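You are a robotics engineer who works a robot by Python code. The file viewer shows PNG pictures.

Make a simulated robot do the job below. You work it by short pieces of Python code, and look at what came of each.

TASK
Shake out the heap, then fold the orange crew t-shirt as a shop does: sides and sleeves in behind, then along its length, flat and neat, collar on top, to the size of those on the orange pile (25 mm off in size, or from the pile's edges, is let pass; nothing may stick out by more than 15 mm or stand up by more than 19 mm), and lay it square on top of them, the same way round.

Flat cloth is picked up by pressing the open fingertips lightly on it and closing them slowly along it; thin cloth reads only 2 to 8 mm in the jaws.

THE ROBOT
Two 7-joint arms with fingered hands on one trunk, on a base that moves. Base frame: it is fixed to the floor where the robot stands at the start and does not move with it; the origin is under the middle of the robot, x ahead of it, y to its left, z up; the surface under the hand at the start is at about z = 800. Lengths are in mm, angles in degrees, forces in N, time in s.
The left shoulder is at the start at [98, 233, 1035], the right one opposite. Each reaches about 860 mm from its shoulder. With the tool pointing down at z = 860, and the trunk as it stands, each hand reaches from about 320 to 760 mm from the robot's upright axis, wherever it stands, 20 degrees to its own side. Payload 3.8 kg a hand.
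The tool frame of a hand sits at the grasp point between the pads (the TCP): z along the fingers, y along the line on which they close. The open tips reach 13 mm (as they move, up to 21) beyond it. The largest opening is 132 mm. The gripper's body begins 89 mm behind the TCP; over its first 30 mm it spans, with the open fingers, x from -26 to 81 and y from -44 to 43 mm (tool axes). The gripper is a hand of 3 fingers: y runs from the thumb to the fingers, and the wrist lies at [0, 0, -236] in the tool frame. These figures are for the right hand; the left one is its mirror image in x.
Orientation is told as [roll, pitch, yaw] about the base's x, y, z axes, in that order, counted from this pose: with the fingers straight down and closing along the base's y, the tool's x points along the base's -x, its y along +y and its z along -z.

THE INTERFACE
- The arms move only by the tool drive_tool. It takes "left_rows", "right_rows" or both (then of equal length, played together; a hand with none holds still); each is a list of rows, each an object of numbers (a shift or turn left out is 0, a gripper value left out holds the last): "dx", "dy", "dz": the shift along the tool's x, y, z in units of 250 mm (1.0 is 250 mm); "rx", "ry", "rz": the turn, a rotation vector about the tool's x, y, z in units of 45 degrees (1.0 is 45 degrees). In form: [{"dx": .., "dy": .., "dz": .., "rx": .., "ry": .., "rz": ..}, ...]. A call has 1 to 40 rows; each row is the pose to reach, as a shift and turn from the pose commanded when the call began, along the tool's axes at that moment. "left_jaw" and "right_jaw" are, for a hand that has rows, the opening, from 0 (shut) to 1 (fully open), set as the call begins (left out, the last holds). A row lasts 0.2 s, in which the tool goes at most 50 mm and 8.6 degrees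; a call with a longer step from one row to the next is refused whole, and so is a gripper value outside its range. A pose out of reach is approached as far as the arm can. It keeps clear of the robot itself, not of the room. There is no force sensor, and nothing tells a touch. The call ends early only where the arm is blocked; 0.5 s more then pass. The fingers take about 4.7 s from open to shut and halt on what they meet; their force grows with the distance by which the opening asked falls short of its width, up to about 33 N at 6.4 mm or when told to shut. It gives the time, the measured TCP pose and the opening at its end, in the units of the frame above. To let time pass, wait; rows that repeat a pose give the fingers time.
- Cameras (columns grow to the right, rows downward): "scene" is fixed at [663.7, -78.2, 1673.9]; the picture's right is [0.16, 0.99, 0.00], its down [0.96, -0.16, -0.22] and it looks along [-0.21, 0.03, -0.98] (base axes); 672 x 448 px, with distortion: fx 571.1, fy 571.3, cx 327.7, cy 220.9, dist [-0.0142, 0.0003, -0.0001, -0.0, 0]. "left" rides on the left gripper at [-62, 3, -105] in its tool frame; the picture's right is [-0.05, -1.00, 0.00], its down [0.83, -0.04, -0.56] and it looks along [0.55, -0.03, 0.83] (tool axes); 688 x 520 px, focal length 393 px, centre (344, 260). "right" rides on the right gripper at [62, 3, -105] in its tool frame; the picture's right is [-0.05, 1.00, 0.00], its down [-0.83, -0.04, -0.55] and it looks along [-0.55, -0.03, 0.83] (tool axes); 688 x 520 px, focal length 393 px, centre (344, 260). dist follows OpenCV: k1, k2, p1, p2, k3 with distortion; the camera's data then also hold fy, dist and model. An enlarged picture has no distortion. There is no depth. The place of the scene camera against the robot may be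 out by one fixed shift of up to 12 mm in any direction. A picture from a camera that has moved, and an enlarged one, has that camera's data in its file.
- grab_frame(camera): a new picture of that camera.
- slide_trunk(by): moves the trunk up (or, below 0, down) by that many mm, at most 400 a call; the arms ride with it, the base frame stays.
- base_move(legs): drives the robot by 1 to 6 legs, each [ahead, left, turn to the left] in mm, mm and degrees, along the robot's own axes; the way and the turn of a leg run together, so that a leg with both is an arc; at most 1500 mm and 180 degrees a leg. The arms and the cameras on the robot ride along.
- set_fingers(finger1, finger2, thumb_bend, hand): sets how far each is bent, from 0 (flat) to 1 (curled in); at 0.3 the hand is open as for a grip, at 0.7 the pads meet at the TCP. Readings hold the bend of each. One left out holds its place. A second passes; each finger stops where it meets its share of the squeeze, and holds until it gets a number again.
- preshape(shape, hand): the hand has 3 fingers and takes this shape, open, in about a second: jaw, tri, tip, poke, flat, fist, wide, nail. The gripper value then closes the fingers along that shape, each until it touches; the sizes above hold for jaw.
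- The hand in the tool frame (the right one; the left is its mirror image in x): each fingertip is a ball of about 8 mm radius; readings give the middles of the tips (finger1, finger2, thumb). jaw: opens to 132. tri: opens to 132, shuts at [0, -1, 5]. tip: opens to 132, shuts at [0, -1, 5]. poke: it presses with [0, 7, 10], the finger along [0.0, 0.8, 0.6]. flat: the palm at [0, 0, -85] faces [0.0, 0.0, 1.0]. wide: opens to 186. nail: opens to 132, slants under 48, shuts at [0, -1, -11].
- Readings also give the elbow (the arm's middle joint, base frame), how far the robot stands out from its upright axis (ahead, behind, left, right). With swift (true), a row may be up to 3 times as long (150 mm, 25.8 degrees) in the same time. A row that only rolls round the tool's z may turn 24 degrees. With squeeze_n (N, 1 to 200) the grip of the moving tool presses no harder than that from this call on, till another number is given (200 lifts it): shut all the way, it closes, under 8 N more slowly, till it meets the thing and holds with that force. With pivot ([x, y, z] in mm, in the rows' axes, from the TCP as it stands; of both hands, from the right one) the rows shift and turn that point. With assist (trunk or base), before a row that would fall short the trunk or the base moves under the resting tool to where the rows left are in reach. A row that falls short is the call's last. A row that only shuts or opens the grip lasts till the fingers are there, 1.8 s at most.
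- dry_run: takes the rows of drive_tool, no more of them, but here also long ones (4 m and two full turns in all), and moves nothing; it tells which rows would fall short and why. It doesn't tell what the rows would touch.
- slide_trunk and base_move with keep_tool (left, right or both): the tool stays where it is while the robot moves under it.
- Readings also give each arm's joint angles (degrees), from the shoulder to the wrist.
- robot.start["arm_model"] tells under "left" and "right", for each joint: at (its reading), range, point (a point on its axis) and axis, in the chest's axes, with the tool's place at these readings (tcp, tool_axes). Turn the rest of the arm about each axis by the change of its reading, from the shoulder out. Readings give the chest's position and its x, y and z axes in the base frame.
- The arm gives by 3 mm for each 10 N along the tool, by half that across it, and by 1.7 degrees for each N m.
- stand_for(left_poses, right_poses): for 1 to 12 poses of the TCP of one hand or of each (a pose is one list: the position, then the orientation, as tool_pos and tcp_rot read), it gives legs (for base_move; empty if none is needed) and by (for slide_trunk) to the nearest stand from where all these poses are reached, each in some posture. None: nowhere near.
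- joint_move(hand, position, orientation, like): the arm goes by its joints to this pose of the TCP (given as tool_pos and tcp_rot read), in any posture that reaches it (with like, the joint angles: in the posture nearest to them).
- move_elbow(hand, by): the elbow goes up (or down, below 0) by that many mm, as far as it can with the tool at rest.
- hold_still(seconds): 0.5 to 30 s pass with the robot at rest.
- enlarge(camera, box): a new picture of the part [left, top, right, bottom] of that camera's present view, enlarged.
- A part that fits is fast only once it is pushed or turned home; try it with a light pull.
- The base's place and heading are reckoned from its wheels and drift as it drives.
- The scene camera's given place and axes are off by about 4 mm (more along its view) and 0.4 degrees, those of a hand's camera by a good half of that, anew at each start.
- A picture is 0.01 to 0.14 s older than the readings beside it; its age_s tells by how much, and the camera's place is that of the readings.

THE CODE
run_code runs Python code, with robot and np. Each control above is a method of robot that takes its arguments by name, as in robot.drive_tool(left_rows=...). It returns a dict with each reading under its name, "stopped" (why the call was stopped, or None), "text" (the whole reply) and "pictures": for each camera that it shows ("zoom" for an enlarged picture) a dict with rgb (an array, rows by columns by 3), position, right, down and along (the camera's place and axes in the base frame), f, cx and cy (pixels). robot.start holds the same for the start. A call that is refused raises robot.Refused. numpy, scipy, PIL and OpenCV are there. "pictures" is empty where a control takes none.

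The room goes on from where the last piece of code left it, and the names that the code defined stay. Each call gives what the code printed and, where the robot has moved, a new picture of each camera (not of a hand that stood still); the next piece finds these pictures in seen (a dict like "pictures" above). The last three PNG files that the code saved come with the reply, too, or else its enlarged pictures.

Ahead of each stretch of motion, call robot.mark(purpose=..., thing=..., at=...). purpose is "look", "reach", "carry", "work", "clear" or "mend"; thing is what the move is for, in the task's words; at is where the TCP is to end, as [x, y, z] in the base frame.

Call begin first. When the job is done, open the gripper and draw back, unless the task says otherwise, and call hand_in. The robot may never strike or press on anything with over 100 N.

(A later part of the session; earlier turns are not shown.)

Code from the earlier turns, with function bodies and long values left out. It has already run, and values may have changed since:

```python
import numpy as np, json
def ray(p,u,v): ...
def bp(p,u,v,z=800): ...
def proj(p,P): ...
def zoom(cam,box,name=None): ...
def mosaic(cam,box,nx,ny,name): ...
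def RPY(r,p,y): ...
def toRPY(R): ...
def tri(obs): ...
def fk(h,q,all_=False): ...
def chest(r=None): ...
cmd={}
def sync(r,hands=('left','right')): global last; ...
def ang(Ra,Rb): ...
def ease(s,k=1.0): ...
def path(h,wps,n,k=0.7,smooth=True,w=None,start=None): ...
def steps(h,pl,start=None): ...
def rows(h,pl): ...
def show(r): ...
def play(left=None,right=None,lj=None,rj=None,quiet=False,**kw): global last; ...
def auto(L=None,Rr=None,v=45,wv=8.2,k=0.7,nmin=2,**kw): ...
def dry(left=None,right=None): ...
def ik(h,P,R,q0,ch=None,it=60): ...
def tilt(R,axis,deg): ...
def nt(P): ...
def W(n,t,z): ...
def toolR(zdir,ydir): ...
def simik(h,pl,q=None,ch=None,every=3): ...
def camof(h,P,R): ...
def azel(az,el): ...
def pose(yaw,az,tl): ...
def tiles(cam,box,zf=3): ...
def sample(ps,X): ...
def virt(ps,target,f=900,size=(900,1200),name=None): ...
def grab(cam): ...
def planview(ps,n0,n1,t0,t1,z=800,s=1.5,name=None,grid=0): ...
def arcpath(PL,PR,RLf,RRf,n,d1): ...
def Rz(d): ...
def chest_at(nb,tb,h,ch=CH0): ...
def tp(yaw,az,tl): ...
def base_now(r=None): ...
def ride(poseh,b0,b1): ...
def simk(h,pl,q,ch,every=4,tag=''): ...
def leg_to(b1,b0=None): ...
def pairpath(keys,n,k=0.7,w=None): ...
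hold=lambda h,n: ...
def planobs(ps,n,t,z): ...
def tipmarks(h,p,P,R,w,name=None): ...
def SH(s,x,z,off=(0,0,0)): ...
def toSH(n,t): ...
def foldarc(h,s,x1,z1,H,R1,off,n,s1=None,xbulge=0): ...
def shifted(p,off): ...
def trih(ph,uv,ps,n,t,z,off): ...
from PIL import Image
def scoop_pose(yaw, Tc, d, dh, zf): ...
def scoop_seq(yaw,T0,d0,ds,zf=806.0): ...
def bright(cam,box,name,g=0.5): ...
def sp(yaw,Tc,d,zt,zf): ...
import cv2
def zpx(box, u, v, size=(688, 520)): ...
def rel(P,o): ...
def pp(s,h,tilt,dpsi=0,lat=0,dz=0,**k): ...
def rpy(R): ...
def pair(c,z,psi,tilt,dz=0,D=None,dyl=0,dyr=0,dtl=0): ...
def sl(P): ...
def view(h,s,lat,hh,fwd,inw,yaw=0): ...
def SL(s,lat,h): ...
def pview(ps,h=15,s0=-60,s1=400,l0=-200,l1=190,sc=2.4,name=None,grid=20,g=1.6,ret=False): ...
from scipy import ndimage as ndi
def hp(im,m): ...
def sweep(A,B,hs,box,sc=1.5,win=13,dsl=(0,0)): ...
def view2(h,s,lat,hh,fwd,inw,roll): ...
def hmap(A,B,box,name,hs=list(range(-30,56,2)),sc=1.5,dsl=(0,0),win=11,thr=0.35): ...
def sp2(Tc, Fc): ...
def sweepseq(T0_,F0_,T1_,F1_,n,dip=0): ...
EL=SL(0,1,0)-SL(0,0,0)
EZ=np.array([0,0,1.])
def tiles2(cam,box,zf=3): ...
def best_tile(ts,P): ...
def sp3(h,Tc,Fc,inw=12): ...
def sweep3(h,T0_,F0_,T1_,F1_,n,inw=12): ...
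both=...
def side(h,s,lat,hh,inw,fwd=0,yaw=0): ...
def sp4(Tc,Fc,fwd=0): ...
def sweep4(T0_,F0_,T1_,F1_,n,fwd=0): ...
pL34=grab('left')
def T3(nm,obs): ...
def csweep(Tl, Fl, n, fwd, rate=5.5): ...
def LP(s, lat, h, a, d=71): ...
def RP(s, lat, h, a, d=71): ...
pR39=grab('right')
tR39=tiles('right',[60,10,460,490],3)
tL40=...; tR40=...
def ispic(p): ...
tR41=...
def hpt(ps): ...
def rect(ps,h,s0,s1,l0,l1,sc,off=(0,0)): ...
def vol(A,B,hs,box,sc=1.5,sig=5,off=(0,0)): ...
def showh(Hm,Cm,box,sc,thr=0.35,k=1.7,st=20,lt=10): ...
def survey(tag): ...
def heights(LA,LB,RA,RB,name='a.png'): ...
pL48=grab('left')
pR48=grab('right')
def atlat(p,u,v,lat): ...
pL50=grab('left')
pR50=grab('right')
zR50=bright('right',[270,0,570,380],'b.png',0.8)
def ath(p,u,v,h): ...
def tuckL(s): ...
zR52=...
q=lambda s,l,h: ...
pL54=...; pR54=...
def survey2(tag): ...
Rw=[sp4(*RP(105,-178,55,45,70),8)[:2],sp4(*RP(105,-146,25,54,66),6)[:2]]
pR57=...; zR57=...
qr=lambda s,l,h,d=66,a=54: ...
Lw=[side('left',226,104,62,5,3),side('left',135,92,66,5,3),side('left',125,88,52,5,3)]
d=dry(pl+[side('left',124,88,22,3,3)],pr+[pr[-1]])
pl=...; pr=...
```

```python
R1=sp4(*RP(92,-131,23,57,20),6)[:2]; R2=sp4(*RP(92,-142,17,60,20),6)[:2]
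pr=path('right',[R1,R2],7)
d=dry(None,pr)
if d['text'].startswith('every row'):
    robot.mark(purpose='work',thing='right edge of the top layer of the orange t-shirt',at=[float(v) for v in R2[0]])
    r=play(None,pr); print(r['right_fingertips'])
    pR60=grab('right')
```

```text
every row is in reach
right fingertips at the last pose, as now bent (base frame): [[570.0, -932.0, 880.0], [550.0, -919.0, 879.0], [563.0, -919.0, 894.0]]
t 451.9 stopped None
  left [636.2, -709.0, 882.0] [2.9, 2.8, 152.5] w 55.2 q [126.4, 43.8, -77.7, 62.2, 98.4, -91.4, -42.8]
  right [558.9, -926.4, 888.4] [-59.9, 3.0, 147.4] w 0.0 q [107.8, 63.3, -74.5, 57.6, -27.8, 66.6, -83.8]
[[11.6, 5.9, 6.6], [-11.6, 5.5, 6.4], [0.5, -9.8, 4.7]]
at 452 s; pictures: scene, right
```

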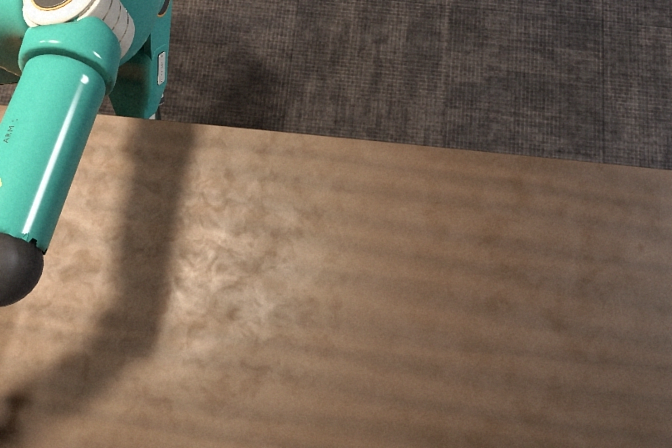

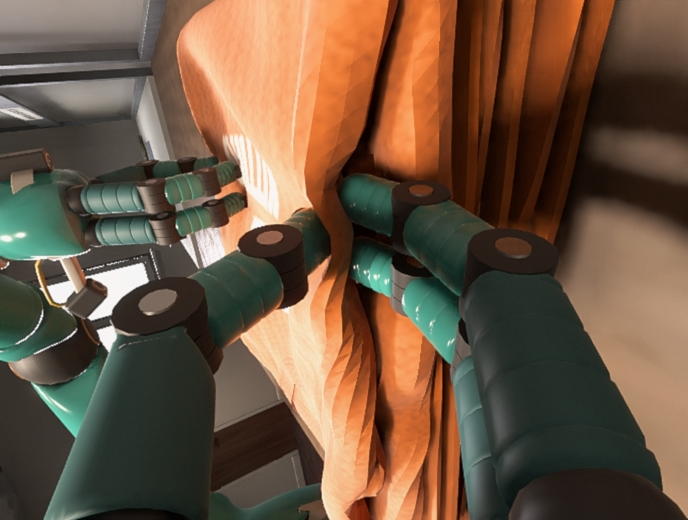

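```python
R2=cmd['right']
robot.mark(purpose='clear',thing='orange t-shirt',at=[float(v) for v in R2[0]-EL*35+EZ*8])
pr=[(R2[0]+EZ*z,R2[1]) for z in(0,0,1,3,5,6,6)]
r=play(None,pr,rj=20,quiet=True); print(r['right_fingertips'])
Rw=[(R2[0]+EZ*6-EL*22,R2[1]),sp4(*RP(110,-185,30,54,36),7)[:2],sp4(*RP(160,-185,50,45,36),8)[:2]]
pr=path('right',Rw,9,w=[1,0.8,1.2]); pl=path('left',[side('left',124,88,60,3,3),side('left',180,100,85,8,3)],9)
d=dry(pl,pr)
if d['text'].startswith('every row'):
    r=play(pl,pr); pR61=grab('right'); pL61=grab('left')
    zR61=bright('right',[220,150,520,470],'b.png',0.9)
```

```text
[[11.9, 18.3, 4.8], [-12.0, 19.4, 6.2], [0.1, -19.2, 4.1]]
every row is in reach
left fingertips at the last pose, as now bent (base frame): [[564.0, -700.0, 944.0], [585.0, -711.0, 945.0], [608.0, -641.0, 936.0]]
right fingertips at the last pose, as now bent (base frame): [[488.0, -941.0, 911.0], [468.0, -928.0, 907.0], [490.0, -912.0, 937.0]]
t 456.8 stopped None
  left [591.0, -672.3, 944.6] [7.8, 3.0, 152.8] w 56.3 q [129.0, 55.5, -72.8, 80.1, 104.4, -93.4, -33.9]
  right [481.7, -925.8, 926.1] [-45.4, 5.8, 147.0] w 19.8 q [118.8, 80.4, -81.9, 84.2, -40.5, 61.4, -67.2]
at 457 s; pictures: scene, right, left, b.png
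```

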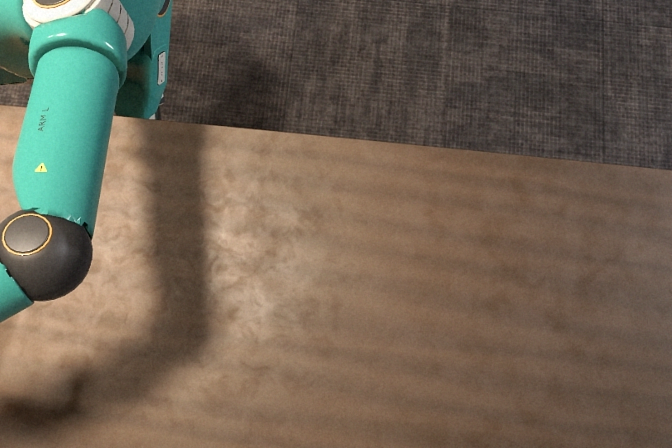

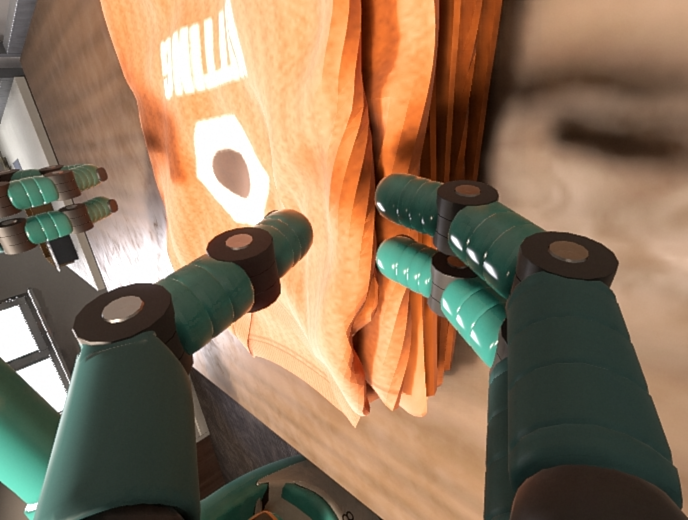

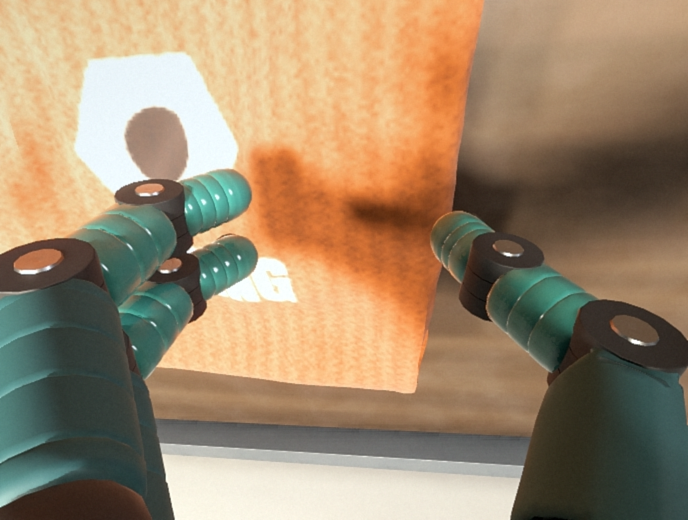

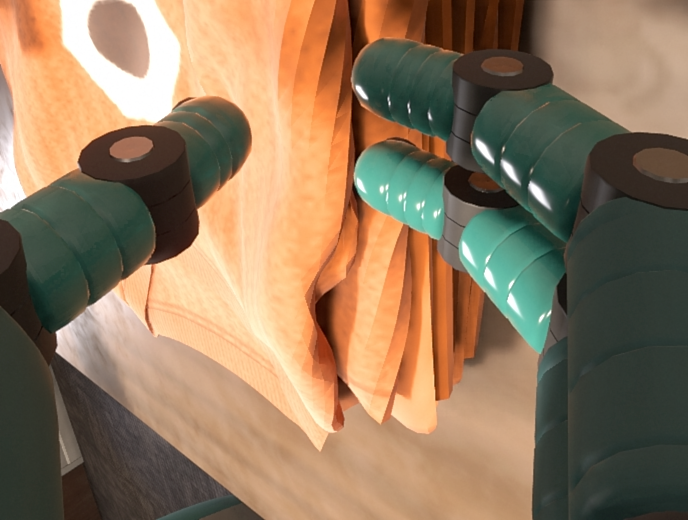

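```python
pa=lambda s,h,l=-104: side('right',s,l,h,5,4)
Rw=[side('right',215,-135,88,20,6),pa(243,66),pa(243,24)]
Lw=[side('left',240,90,78,5,3),side('left',268,82,62,4,3),side('left',268,82,23,4,3)]
pr=path('right',Rw,14,w=[1.6,1,1.3]); pl=path('left',Lw,14,w=[1.6,1,1.3])
pr2=path('right',[pa(243,62),pa(172,62),pa(170,24)],11,w=[1,1,1.2],start=pr[-1]); pl2=path('left',[side('left',268,82,66,4,3),side('left',190,94,64,4,3),side('left',182,92,23,4,3)],11,w=[1,1,1.2],start=pl[-1])
pr3=path('right',[pa(170,62),pa(102,62),pa(100,23)],11,w=[1,1,1.2],start=pr2[-1]); pl3=path('left',[side('left',182,92,66,4,3),side('left',215,104,140,9,-3)],11,w=[1,2.2],start=pl2[-1])
print(steps('right',pr+pr2+pr3),steps('left',pl+pl2+pl3))
d=dry(pl+pl2+pl3,pr+pr2+pr3)
if d['text'].startswith('every row'):
    robot.mark(purpose='work',thing='top of the orange t-shirt',at=[float(v) for v in pr3[-1][0]])
    for a_,b_ in((pl,pr),(pl2,pr2),(pl3,pr3)):
        r=play(a_,b_,quiet=True)
        print([(np.array(r[h+'_tool_pos'])-cmd[h][0]).round(1).tolist() for h in('left','right')])
```

```text
(np.float64(37.828772601434), np.float64(5.710860272221889)) (np.float64(41.797001828098175), np.float64(1.3864821877971678))
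every row is in reach
left fingertips at the last pose, as now bent (base frame): [[535.0, -680.0, 1001.0], [556.0, -691.0, 1000.0], [578.0, -621.0, 990.0]]
right fingertips at the last pose, as now bent (base frame): [[572.0, -912.0, 877.0], [550.0, -902.0, 874.0], [578.0, -874.0, 881.0]]
[[0.5, 0.3, -0.2], [0.7, -0.1, 0.8]]
[[0.2, -0.1, -0.2], [1.0, -0.3, 0.3]]
[[0.5, -0.3, 0.2], [0.3, -0.2, 0.8]]
at 466 s; pictures: scene, right, left
```

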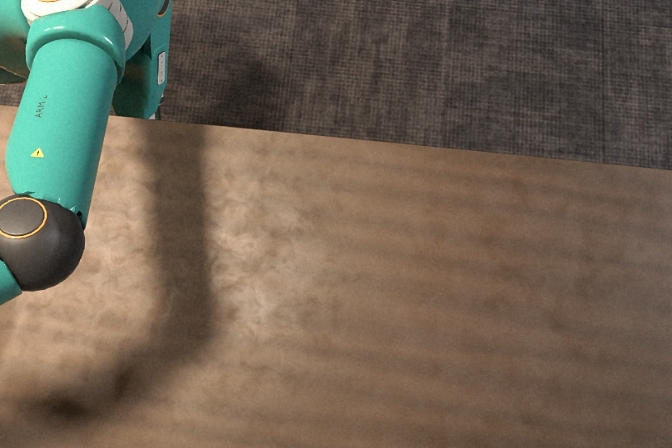

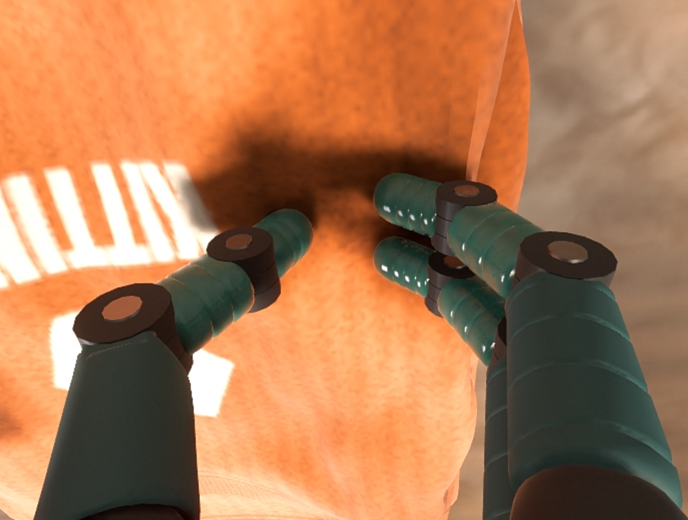

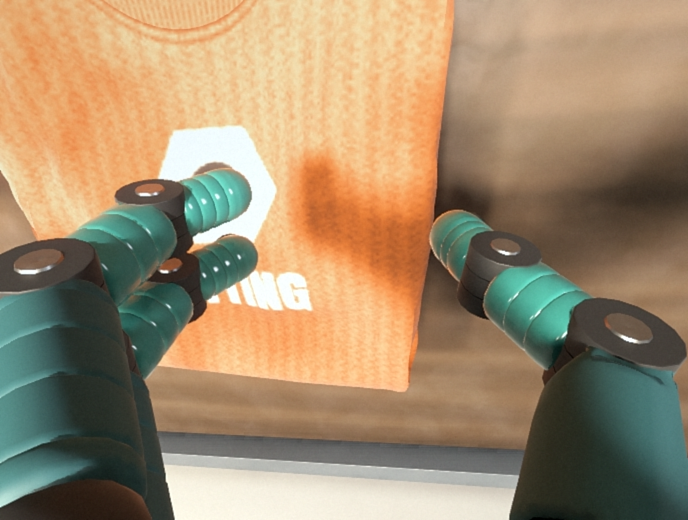

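```python
SA=(side('left',262,108,185,12,-6),side('right',105,-114,175,14,15))
SB=((SA[0][0]+EL*52-EZ*5,SA[0][1]),(SA[1][0]-EL*52-EZ*5,SA[1][1]))
pl=path('left',[SA[0]],15); pr=path('right',[pa(100,75),SA[1]],15,w=[1,3.2])
d=dry(pl+[SB[0]],pr+[SB[1]])
if d['text'].startswith('every row'):
    robot.mark(purpose='look',thing='orange t-shirt',at=[float(v) for v in SB[1][0]])
    r=play(pl[:4],pr[:4],quiet=True); r=play(pl[4:],pr[4:],lj=100,rj=100); survey2('62')
    r=play(path('left',[SB[0]],3),path('right',[SB[1]],3)); survey2('63')
    both(tL63,tR63,'pv.png',h=8,s0=-40,s1=400)
    res=heights(tL62,tL63,tR62,tR63,'b.png'); Image.open('b.png').save('b.png')
```

```text
every row is in reach
left fingertips at the last pose, as now bent (base frame): [[519.0, -608.0, 1044.0], [540.0, -620.0, 1041.0], [562.0, -550.0, 1028.0]]
right fingertips at the last pose, as now bent (base frame): [[540.0, -965.0, 1024.0], [520.0, -952.0, 1018.0], [545.0, -927.0, 1030.0]]
t 469.9 stopped None
  left [522.7, -628.7, 1044.6] [11.9, -5.7, 151.7] w 99.0 q [136.5, 60.5, -67.7, 82.8, 120.4, -104.6, -27.9]
  right [559.7, -897.3, 1034.2] [-14.2, 14.5, 150.6] w 99.0 q [143.9, 55.1, -89.2, 62.4, -65.9, 83.2, -51.2]
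t 470.9 stopped None
  left [546.7, -581.5, 1039.7] [11.9, -5.6, 151.8] w 99.0 q [133.6, 67.4, -65.9, 85.5, 120.1, -106.6, -32.0]
  right [535.5, -943.2, 1029.5] [-14.2, 14.6, 150.6] w 99.0 q [142.2, 61.2, -88.5, 64.3, -66.3, 84.0, -55.4]
off -0.5 0.9 table -70.0 0.82
off 0 0.89 table -70.0 0.91
pct 10,50,75,90,99,99.9 [ 0.  15.  19.5 22.5 27.  42. ]
at 471 s; pictures: scene, right, left, pv.png, b.png
```

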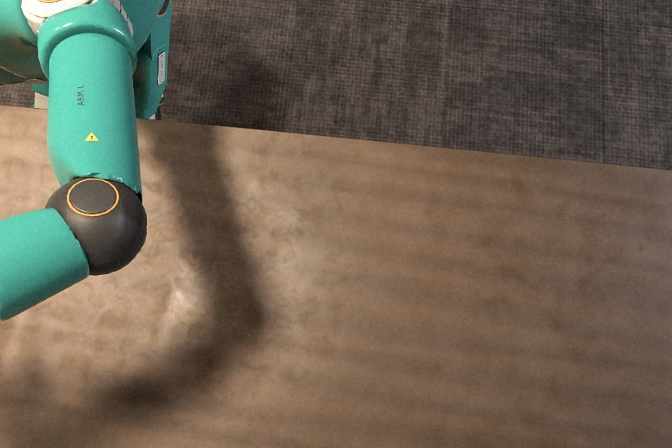

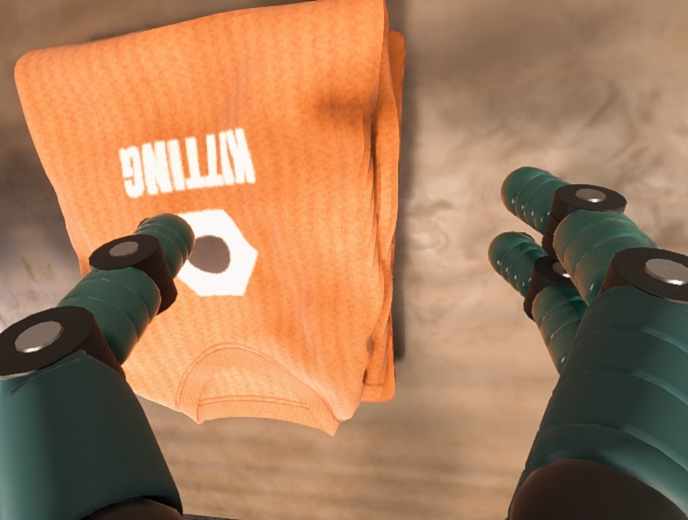

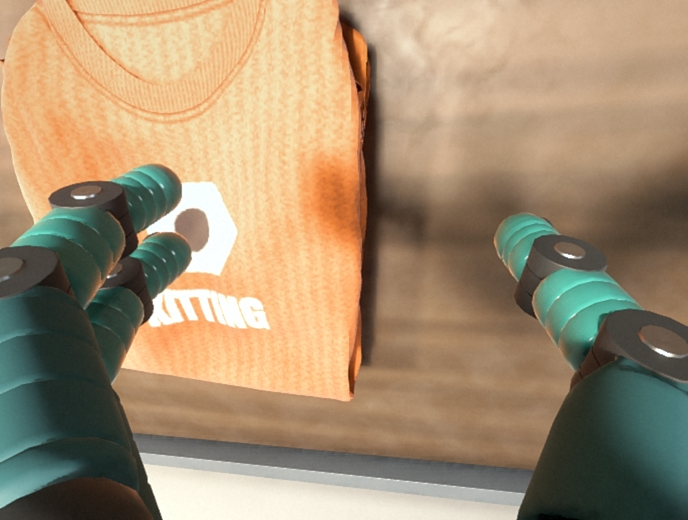

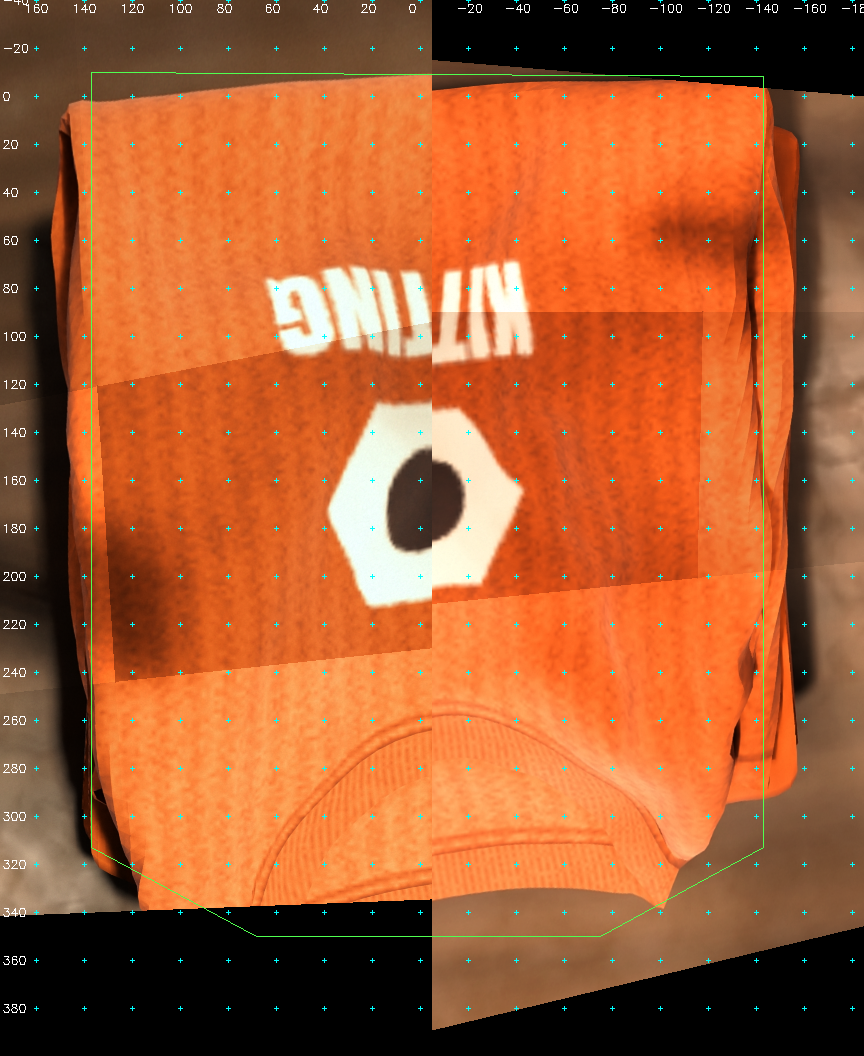

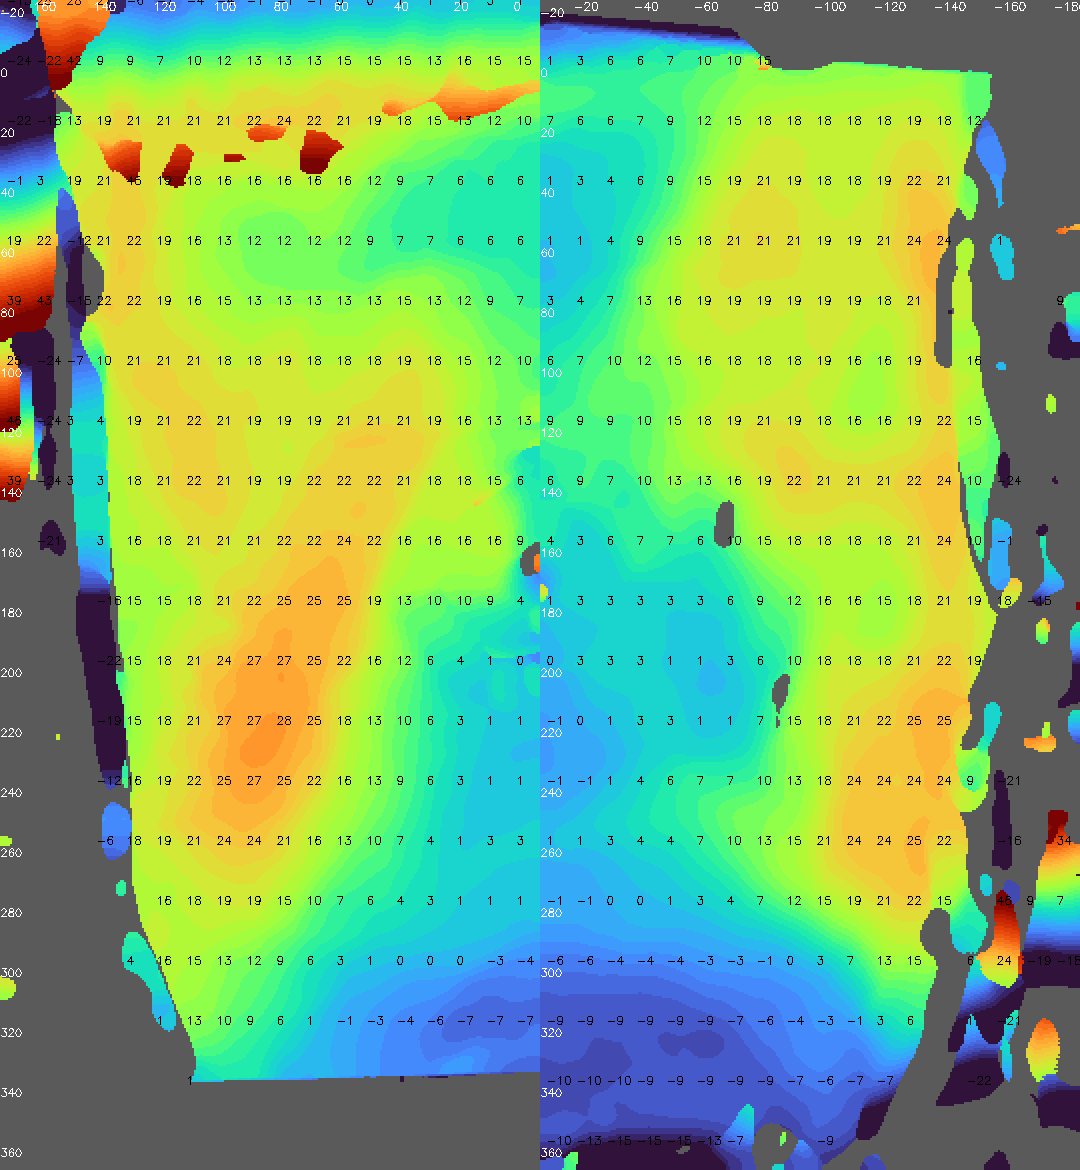

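```python
z=bright('right',[150,330,420,470],'a.png',1.0); z2=bright('left',[300,0,420,140],'b.png',1.0)
Image.fromarray(np.hstack([pview(tR62,-8,260,400,-180,130,2.6,'c.png',g=1.2),pview(tR63,-8,260,400,-180,130,2.6,'c.png',g=1.2)])).save('c.png')
```

```text
at 471 s; pictures: a.png, b.png, c.png
```

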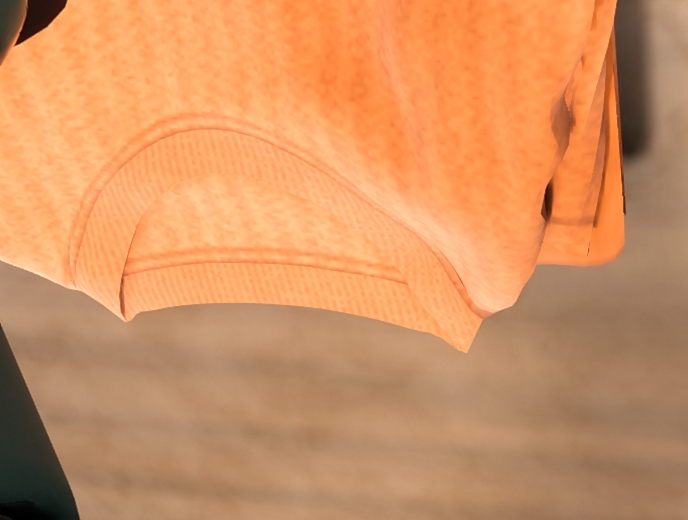

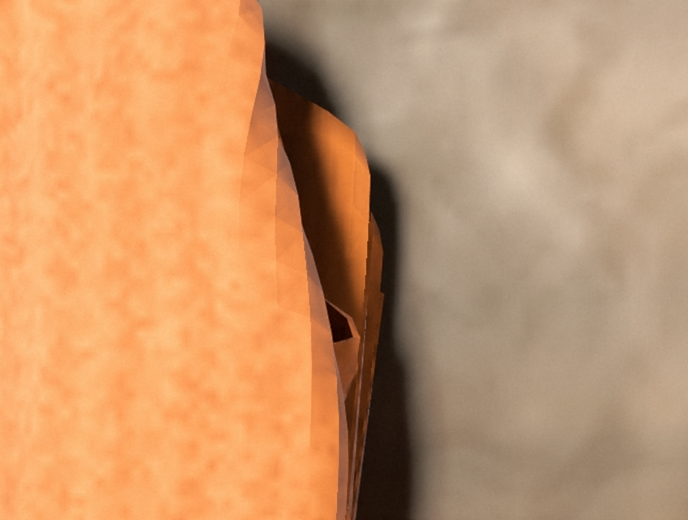

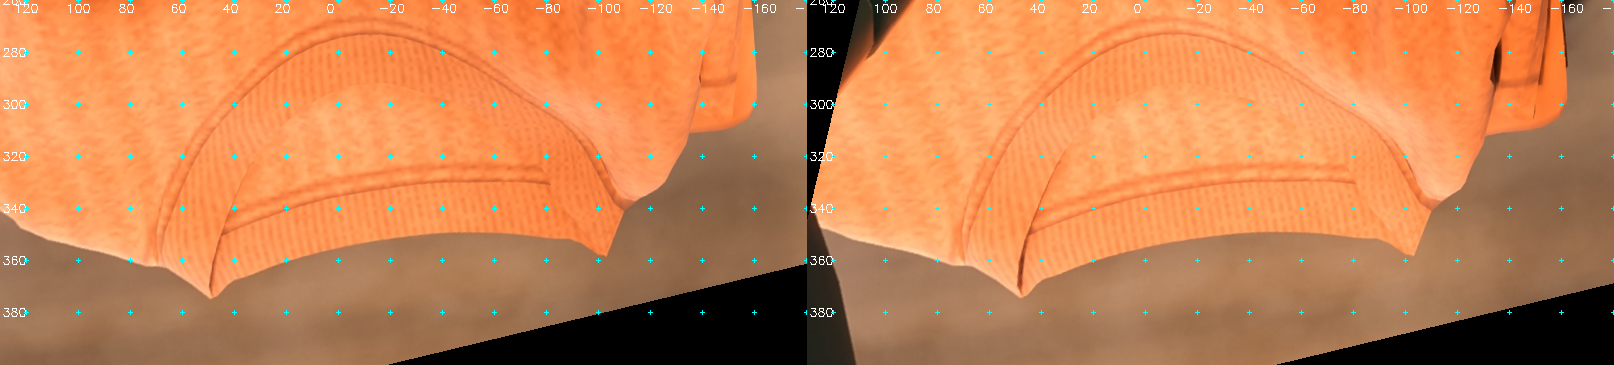

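```python
def tabmatch(A,B,box,h=-63,rng=22,sc=1.5):
    s0,s1,l0,l1=box
    a,ma=pview(A,h,s0,s1,l0,l1,sc,ret=True); b,mb=pview(B,h,s0-rng,s1+rng,l0-rng,l1+rng,sc,ret=True)
    f=lambda im:(lambda g: ndi.gaussian_filter(g,1.2)-ndi.gaussian_filter(g,8))(np.log(im.astype(np.float32).sum(2)+20))
    C=cv2.matchTemplate(f(b),f(a),cv2.TM_CCOEFF_NORMED); i,j=np.unravel_index(C.argmax(),C.shape)
    return (round(i/sc-rng,1),round(rng-j/sc,1),round(float(C.max()),2),round(ma.mean(),2),round(mb.mean(),2))
fR=grab('right'); fL=grab('left')
old=tR40
for box in[(280,340,-260,-200),(200,260,-260,-200),(120,180,-260,-200),(60,120,-260,-200)]: print('R',box,tabmatch(old,[fR],box),tabmatch(old,[pR39],box))
for box in[(280,340,190,250),(200,260,190,250),(120,180,190,250)]: print('L',box,tabmatch(tL40,[fL],box))
o1=pview([pR39],-15,200,380,-220,-60,4,'a.png',g=1.2,grid=10); o2=pview(tR39,-15,200,380,-220,-60,4,'a.png',g=1.2,grid=10); o3=pview(tR63,-15,200,380,-220,-60,4,'a.png',g=1.2,grid=10); o4=pview(tR41,-15,200,380,-220,-60,4,'a.png',g=1.2,grid=10)
Image.fromarray(np.vstack([np.hstack([o2,o4]),np.hstack([o3,pview([pR61],-15,200,380,-220,-60,4,'a.png',g=1.2,grid=10)])])).save('a.png')
```

```text
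R (280, 340, -260, -200) (np.float64(-2.7), np.float64(-1.3), 0.37, np.float64(1.0), np.float64(1.0)) (np.float64(22.0), np.float64(-22.0), 0.13, np.float64(1.0), np.float64(0.86))
R (200, 260, -260, -200) (np.float64(18.0), np.float64(-13.3), 0.24, np.float64(1.0), np.float64(1.0)) (np.float64(-22.0), np.float64(4.7), 0.13, np.float64(1.0), np.float64(1.0))
R (120, 180, -260, -200) (np.float64(-3.3), np.float64(1.3), 0.24, np.float64(1.0), np.float64(1.0)) (np.float64(18.7), np.float64(-10.7), 0.12, np.float64(1.0), np.float64(1.0))
R (60, 120, -260, -200) (np.float64(-7.3), np.float64(-6.7), 0.29, np.float64(1.0), np.float64(1.0)) (np.float64(-17.3), np.float64(-4.0), 0.37, np.float64(1.0), np.float64(0.98))
L (280, 340, 190, 250) (np.float64(-0.7), np.float64(-2.0), 0.39, np.float64(1.0), np.float64(0.9))
L (200, 260, 190, 250) (np.float64(-22.0), np.float64(-14.0), 0.69, np.float64(1.0), np.float64(1.0))
L (120, 180, 190, 250) (np.float64(-0.7), np.float64(-14.0), 0.58, np.float64(1.0), np.float64(1.0))
at 471 s; pictures: a.png
```

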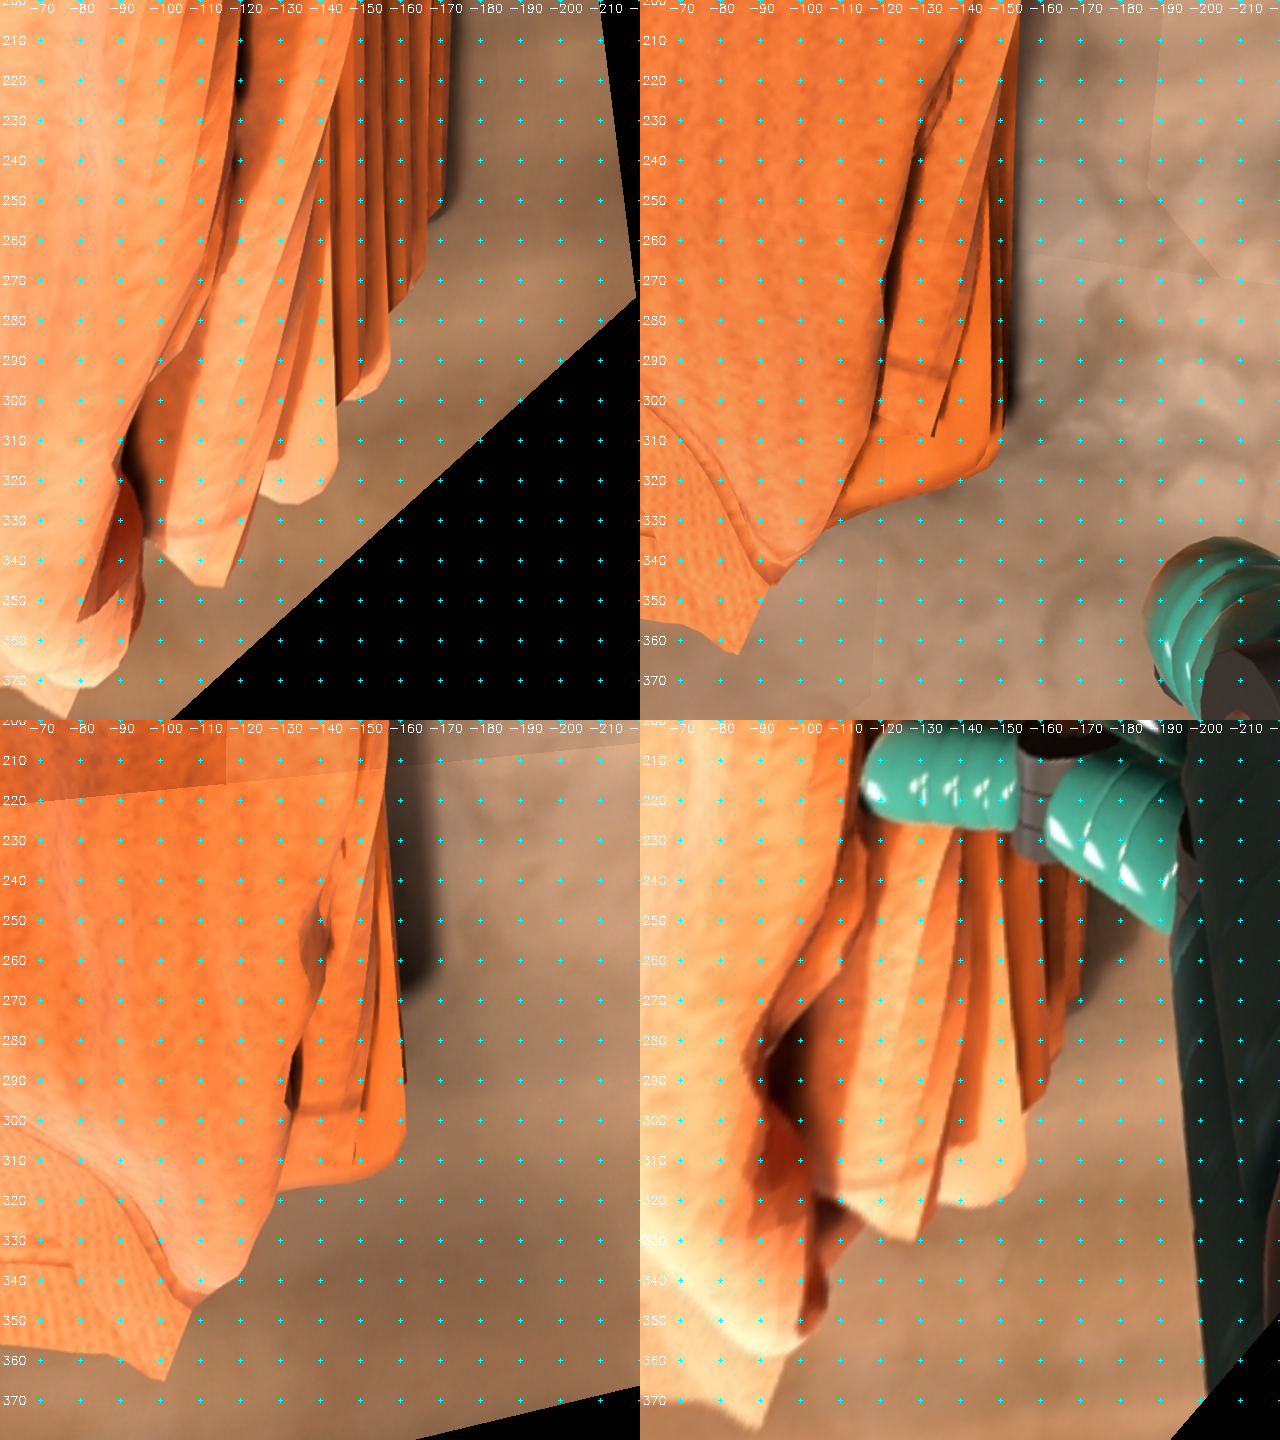

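```python
ims=[pview(p,-10,-20,340,-200,-110,2.9,'a.png',g=1.0,grid=10) for p in([pR48],[pR50],[pR54],[pR57],[pR61])]
Image.fromarray(np.hstack(ims)).save('a.png')
ims=[pview(p,-10,-20,340,100,190,2.9,'b.png',g=0.9,grid=10) for p in([pL34],[pL48],[pL50],[pL54],tL63)]
Image.fromarray(np.hstack(ims)).save('b.png')
```

```text
at 471 s; pictures: a.png, b.png
```

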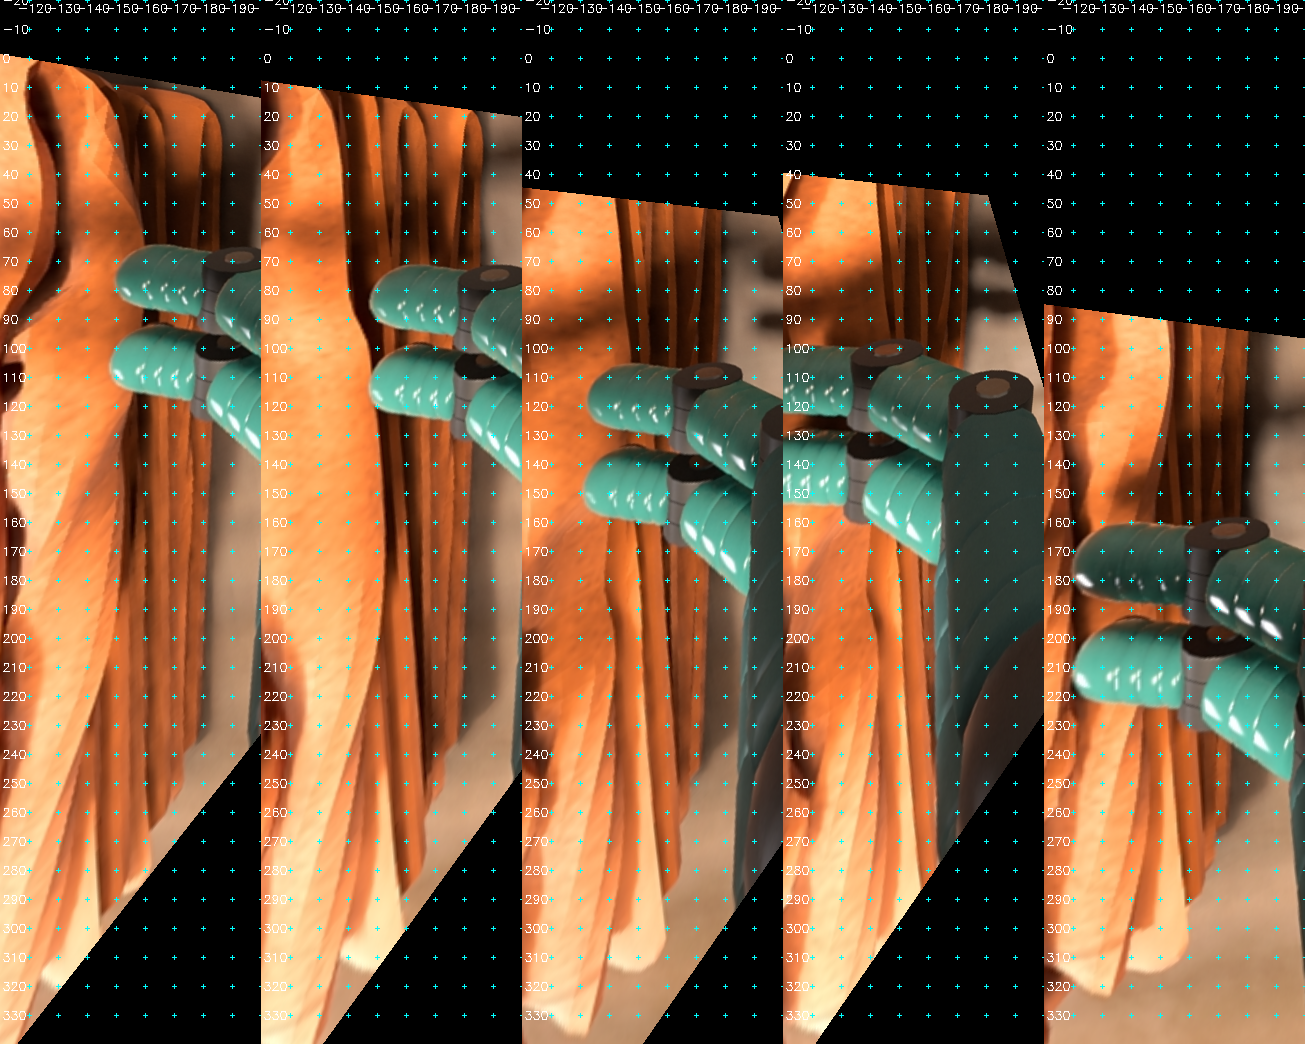

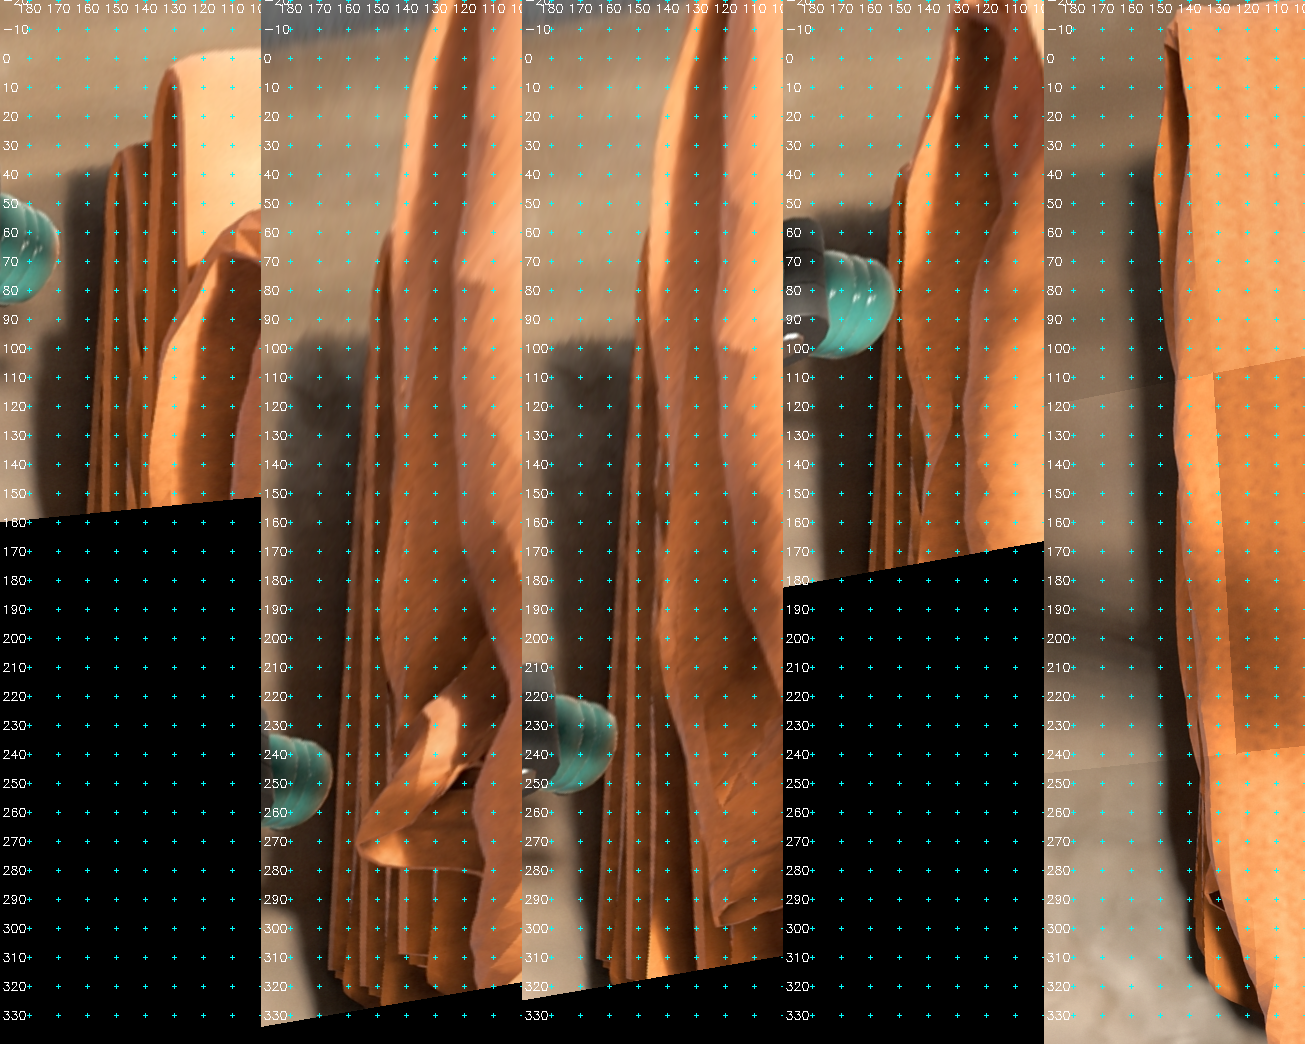

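```python
Rw=[side('right',240,-195,95,38,10),qr(284,-192,0,86,52),qr(285,-178,-14,86,52)]
Lw=[side('left',140,190,105,40,6),q(70,184,22)]
pl=path('left',Lw,15,w=[1.3,1]); pr=path('right',Rw,15,w=[1.6,1,0.6])
pr2=path('right',[qr(285,-153.5,-14,86,52)],7,start=pr[-1])
print(steps('left',pl),steps('right',pr+pr2))
d=dry(pl+[pl[-1]]*7,pr+pr2)
if d['text'].startswith('every row'):
    robot.mark(purpose='mend',thing='top shirt of the orange pile',at=[float(v) for v in pr2[-1][0]])
    r=play(pl,pr,lj=50,rj=70,quiet=True); pR64=grab('right'); pL64=grab('left')
    r=play(None,pr2); pR65=grab('right'); pL65=grab('left')
    print((np.array(r['right_tool_pos'])-cmd['right'][0]).round(1),r['right_fingertips'])
    Image.fromarray(np.vstack([np.hstack([pL64['rgb'],pR64['rgb']]),np.hstack([pL65['rgb'],pR65['rgb']])])).save('a.png')
```

```text
(np.float64(21.641293101333204), np.float64(4.766739977168663)) (np.float64(25.53937664641735), np.float64(4.386354053740141))
every row is in reach
left fingertips at the last pose, as now bent (base frame): [[691.0, -695.0, 950.0], [713.0, -703.0, 954.0], [735.0, -636.0, 862.0]]
right fingertips at the last pose, as now bent (base frame): [[388.0, -863.0, 834.0], [368.0, -850.0, 833.0], [411.0, -793.0, 926.0]]
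t 476.1 stopped None
  left [720.0, -663.5, 910.8] [52.2, 6.2, 160.4] w 49.9 q [104.8, 62.3, -57.4, 57.9, 129.1, -70.5, -71.1]
  right [391.3, -829.1, 882.5] [-52.0, 3.7, 147.8] w 70.2 q [116.2, 94.0, -89.5, 116.7, -36.5, 39.9, -66.6]
[ 0.2 -0.3 -0.3] [[12.2, 41.4, 5.5], [-11.8, 43.5, 4.6], [-0.3, -44.4, 3.8]]
at 476 s; pictures: scene, right, left, a.png
```

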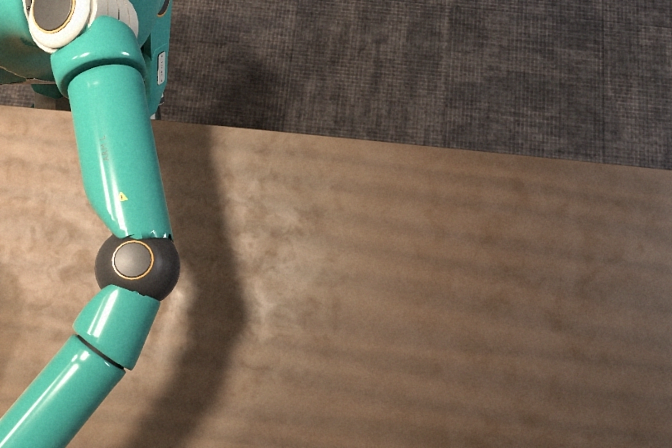

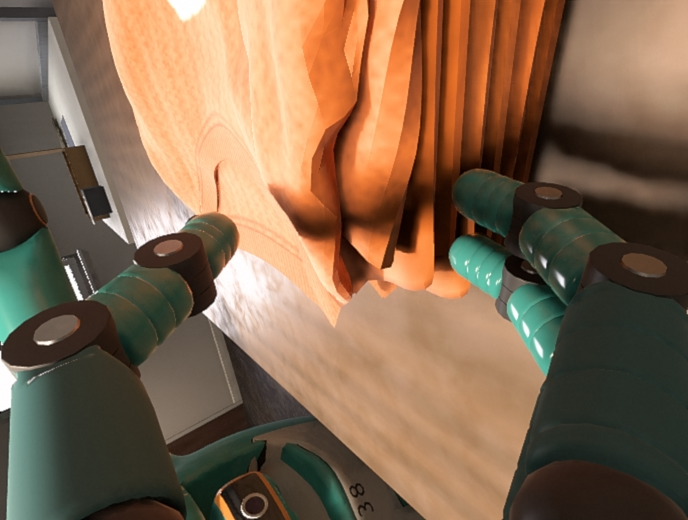

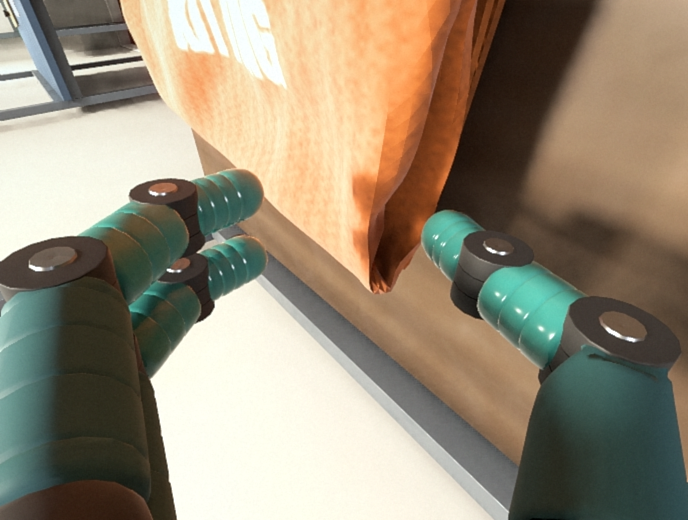

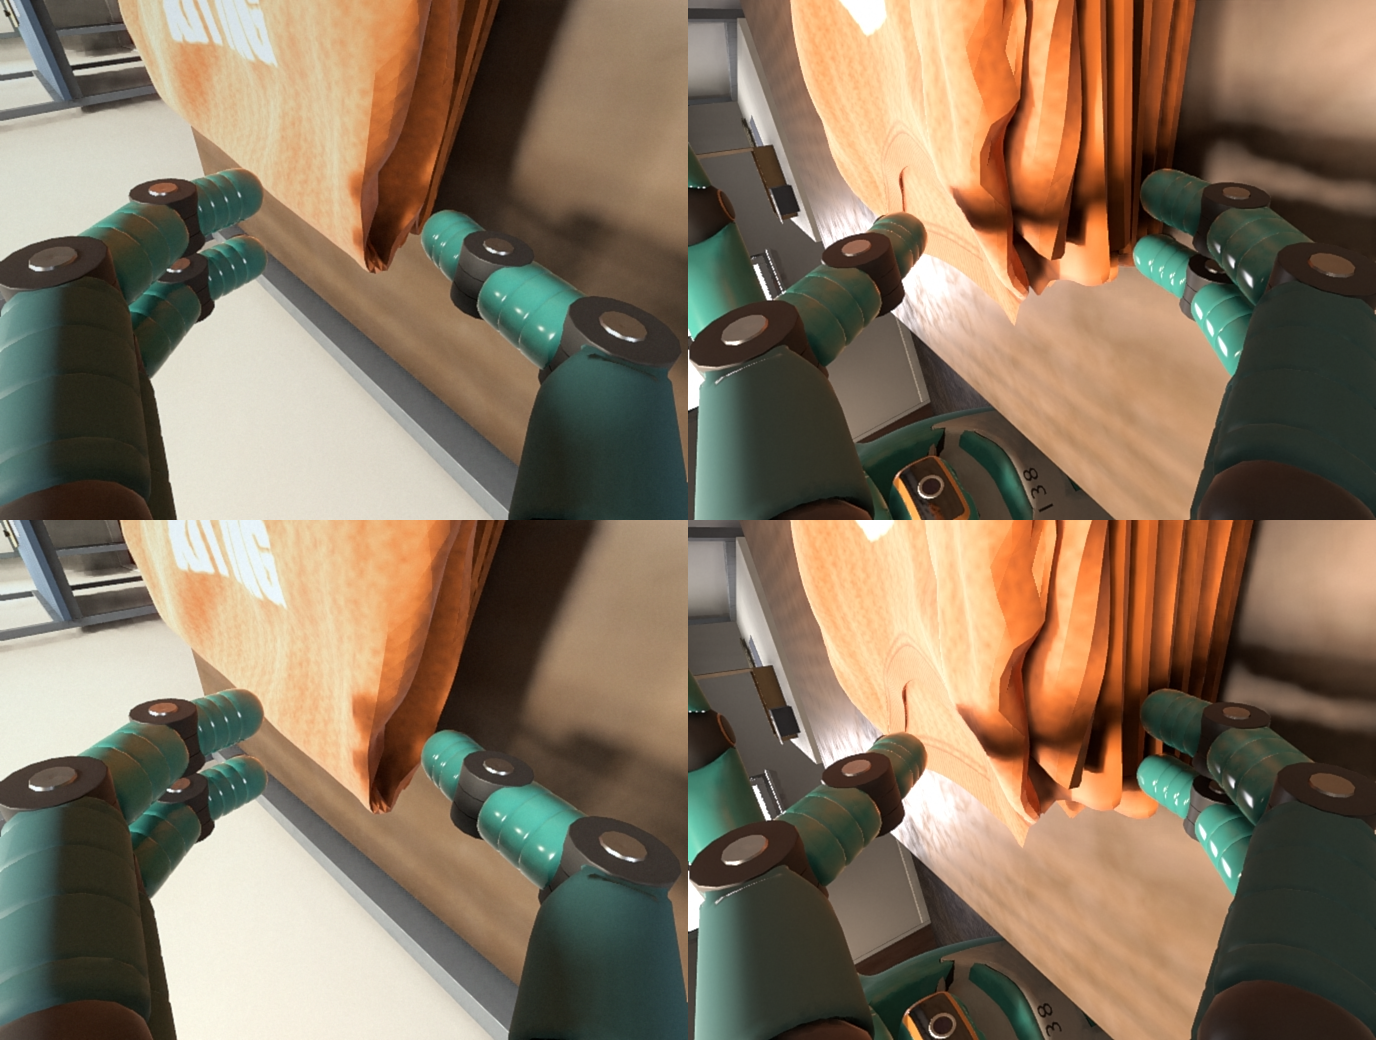

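```python
T3('top corner?',[(pR64,419,281),(pR65,428,286)])
for nm,p,pts in(('64',pR64,[(412,20,-10),(420,200,-14),(421,275,-16),(440,272,-34)]),('65',pR65,[(422,20,-10),(435,200,-14),(433,280,-16),(468,288,-34)])):
    print(nm,[ath(p,u,v,h) for u,v,h in pts])
for nm,p,pts in(('64',pL64,[(377,270,18),(415,232,-4),(440,160,-4),(452,80,-4),(466,10,-4)]),('65',pL65,[(381,292,18),(415,252,-4),(445,190,-4),(462,125,-4),(476,10,-4)])):
    print(nm,[ath(p,u,v,h) for u,v,h in pts])
ims=[pview(p,-12,200,380,-200,-90,5,'a.png',g=1.0,grid=10) for p in([pR48],[pR64],[pR65])]
Image.fromarray(np.hstack(ims)).save('a.png')
zL65=bright('left',[330,0,530,300],'b.png',0.8)
```

```text
top corner? [ 619.  184. -395.] [1.1 1.1]
64 [[226.6, -150.9, -10.0], [281.8, -153.1, -14.0], [313.4, -153.3, -16.0], [321.1, -148.3, -34.0]]
65 [[227.4, -130.3, -10.0], [281.1, -135.4, -14.0], [314.2, -135.0, -16.0], [323.7, -138.9, -34.0]]
64 [[26.0, 153.5, 18.0], [37.1, 152.7, -4.0], [75.2, 156.6, -4.0], [103.6, 153.7, -4.0], [123.6, 152.9, -4.0]]
65 [[15.5, 157.8, 18.0], [26.8, 155.0, -4.0], [65.0, 162.0, -4.0], [91.3, 161.8, -4.0], [124.4, 156.1, -4.0]]
at 476 s; pictures: a.png, b.png
```

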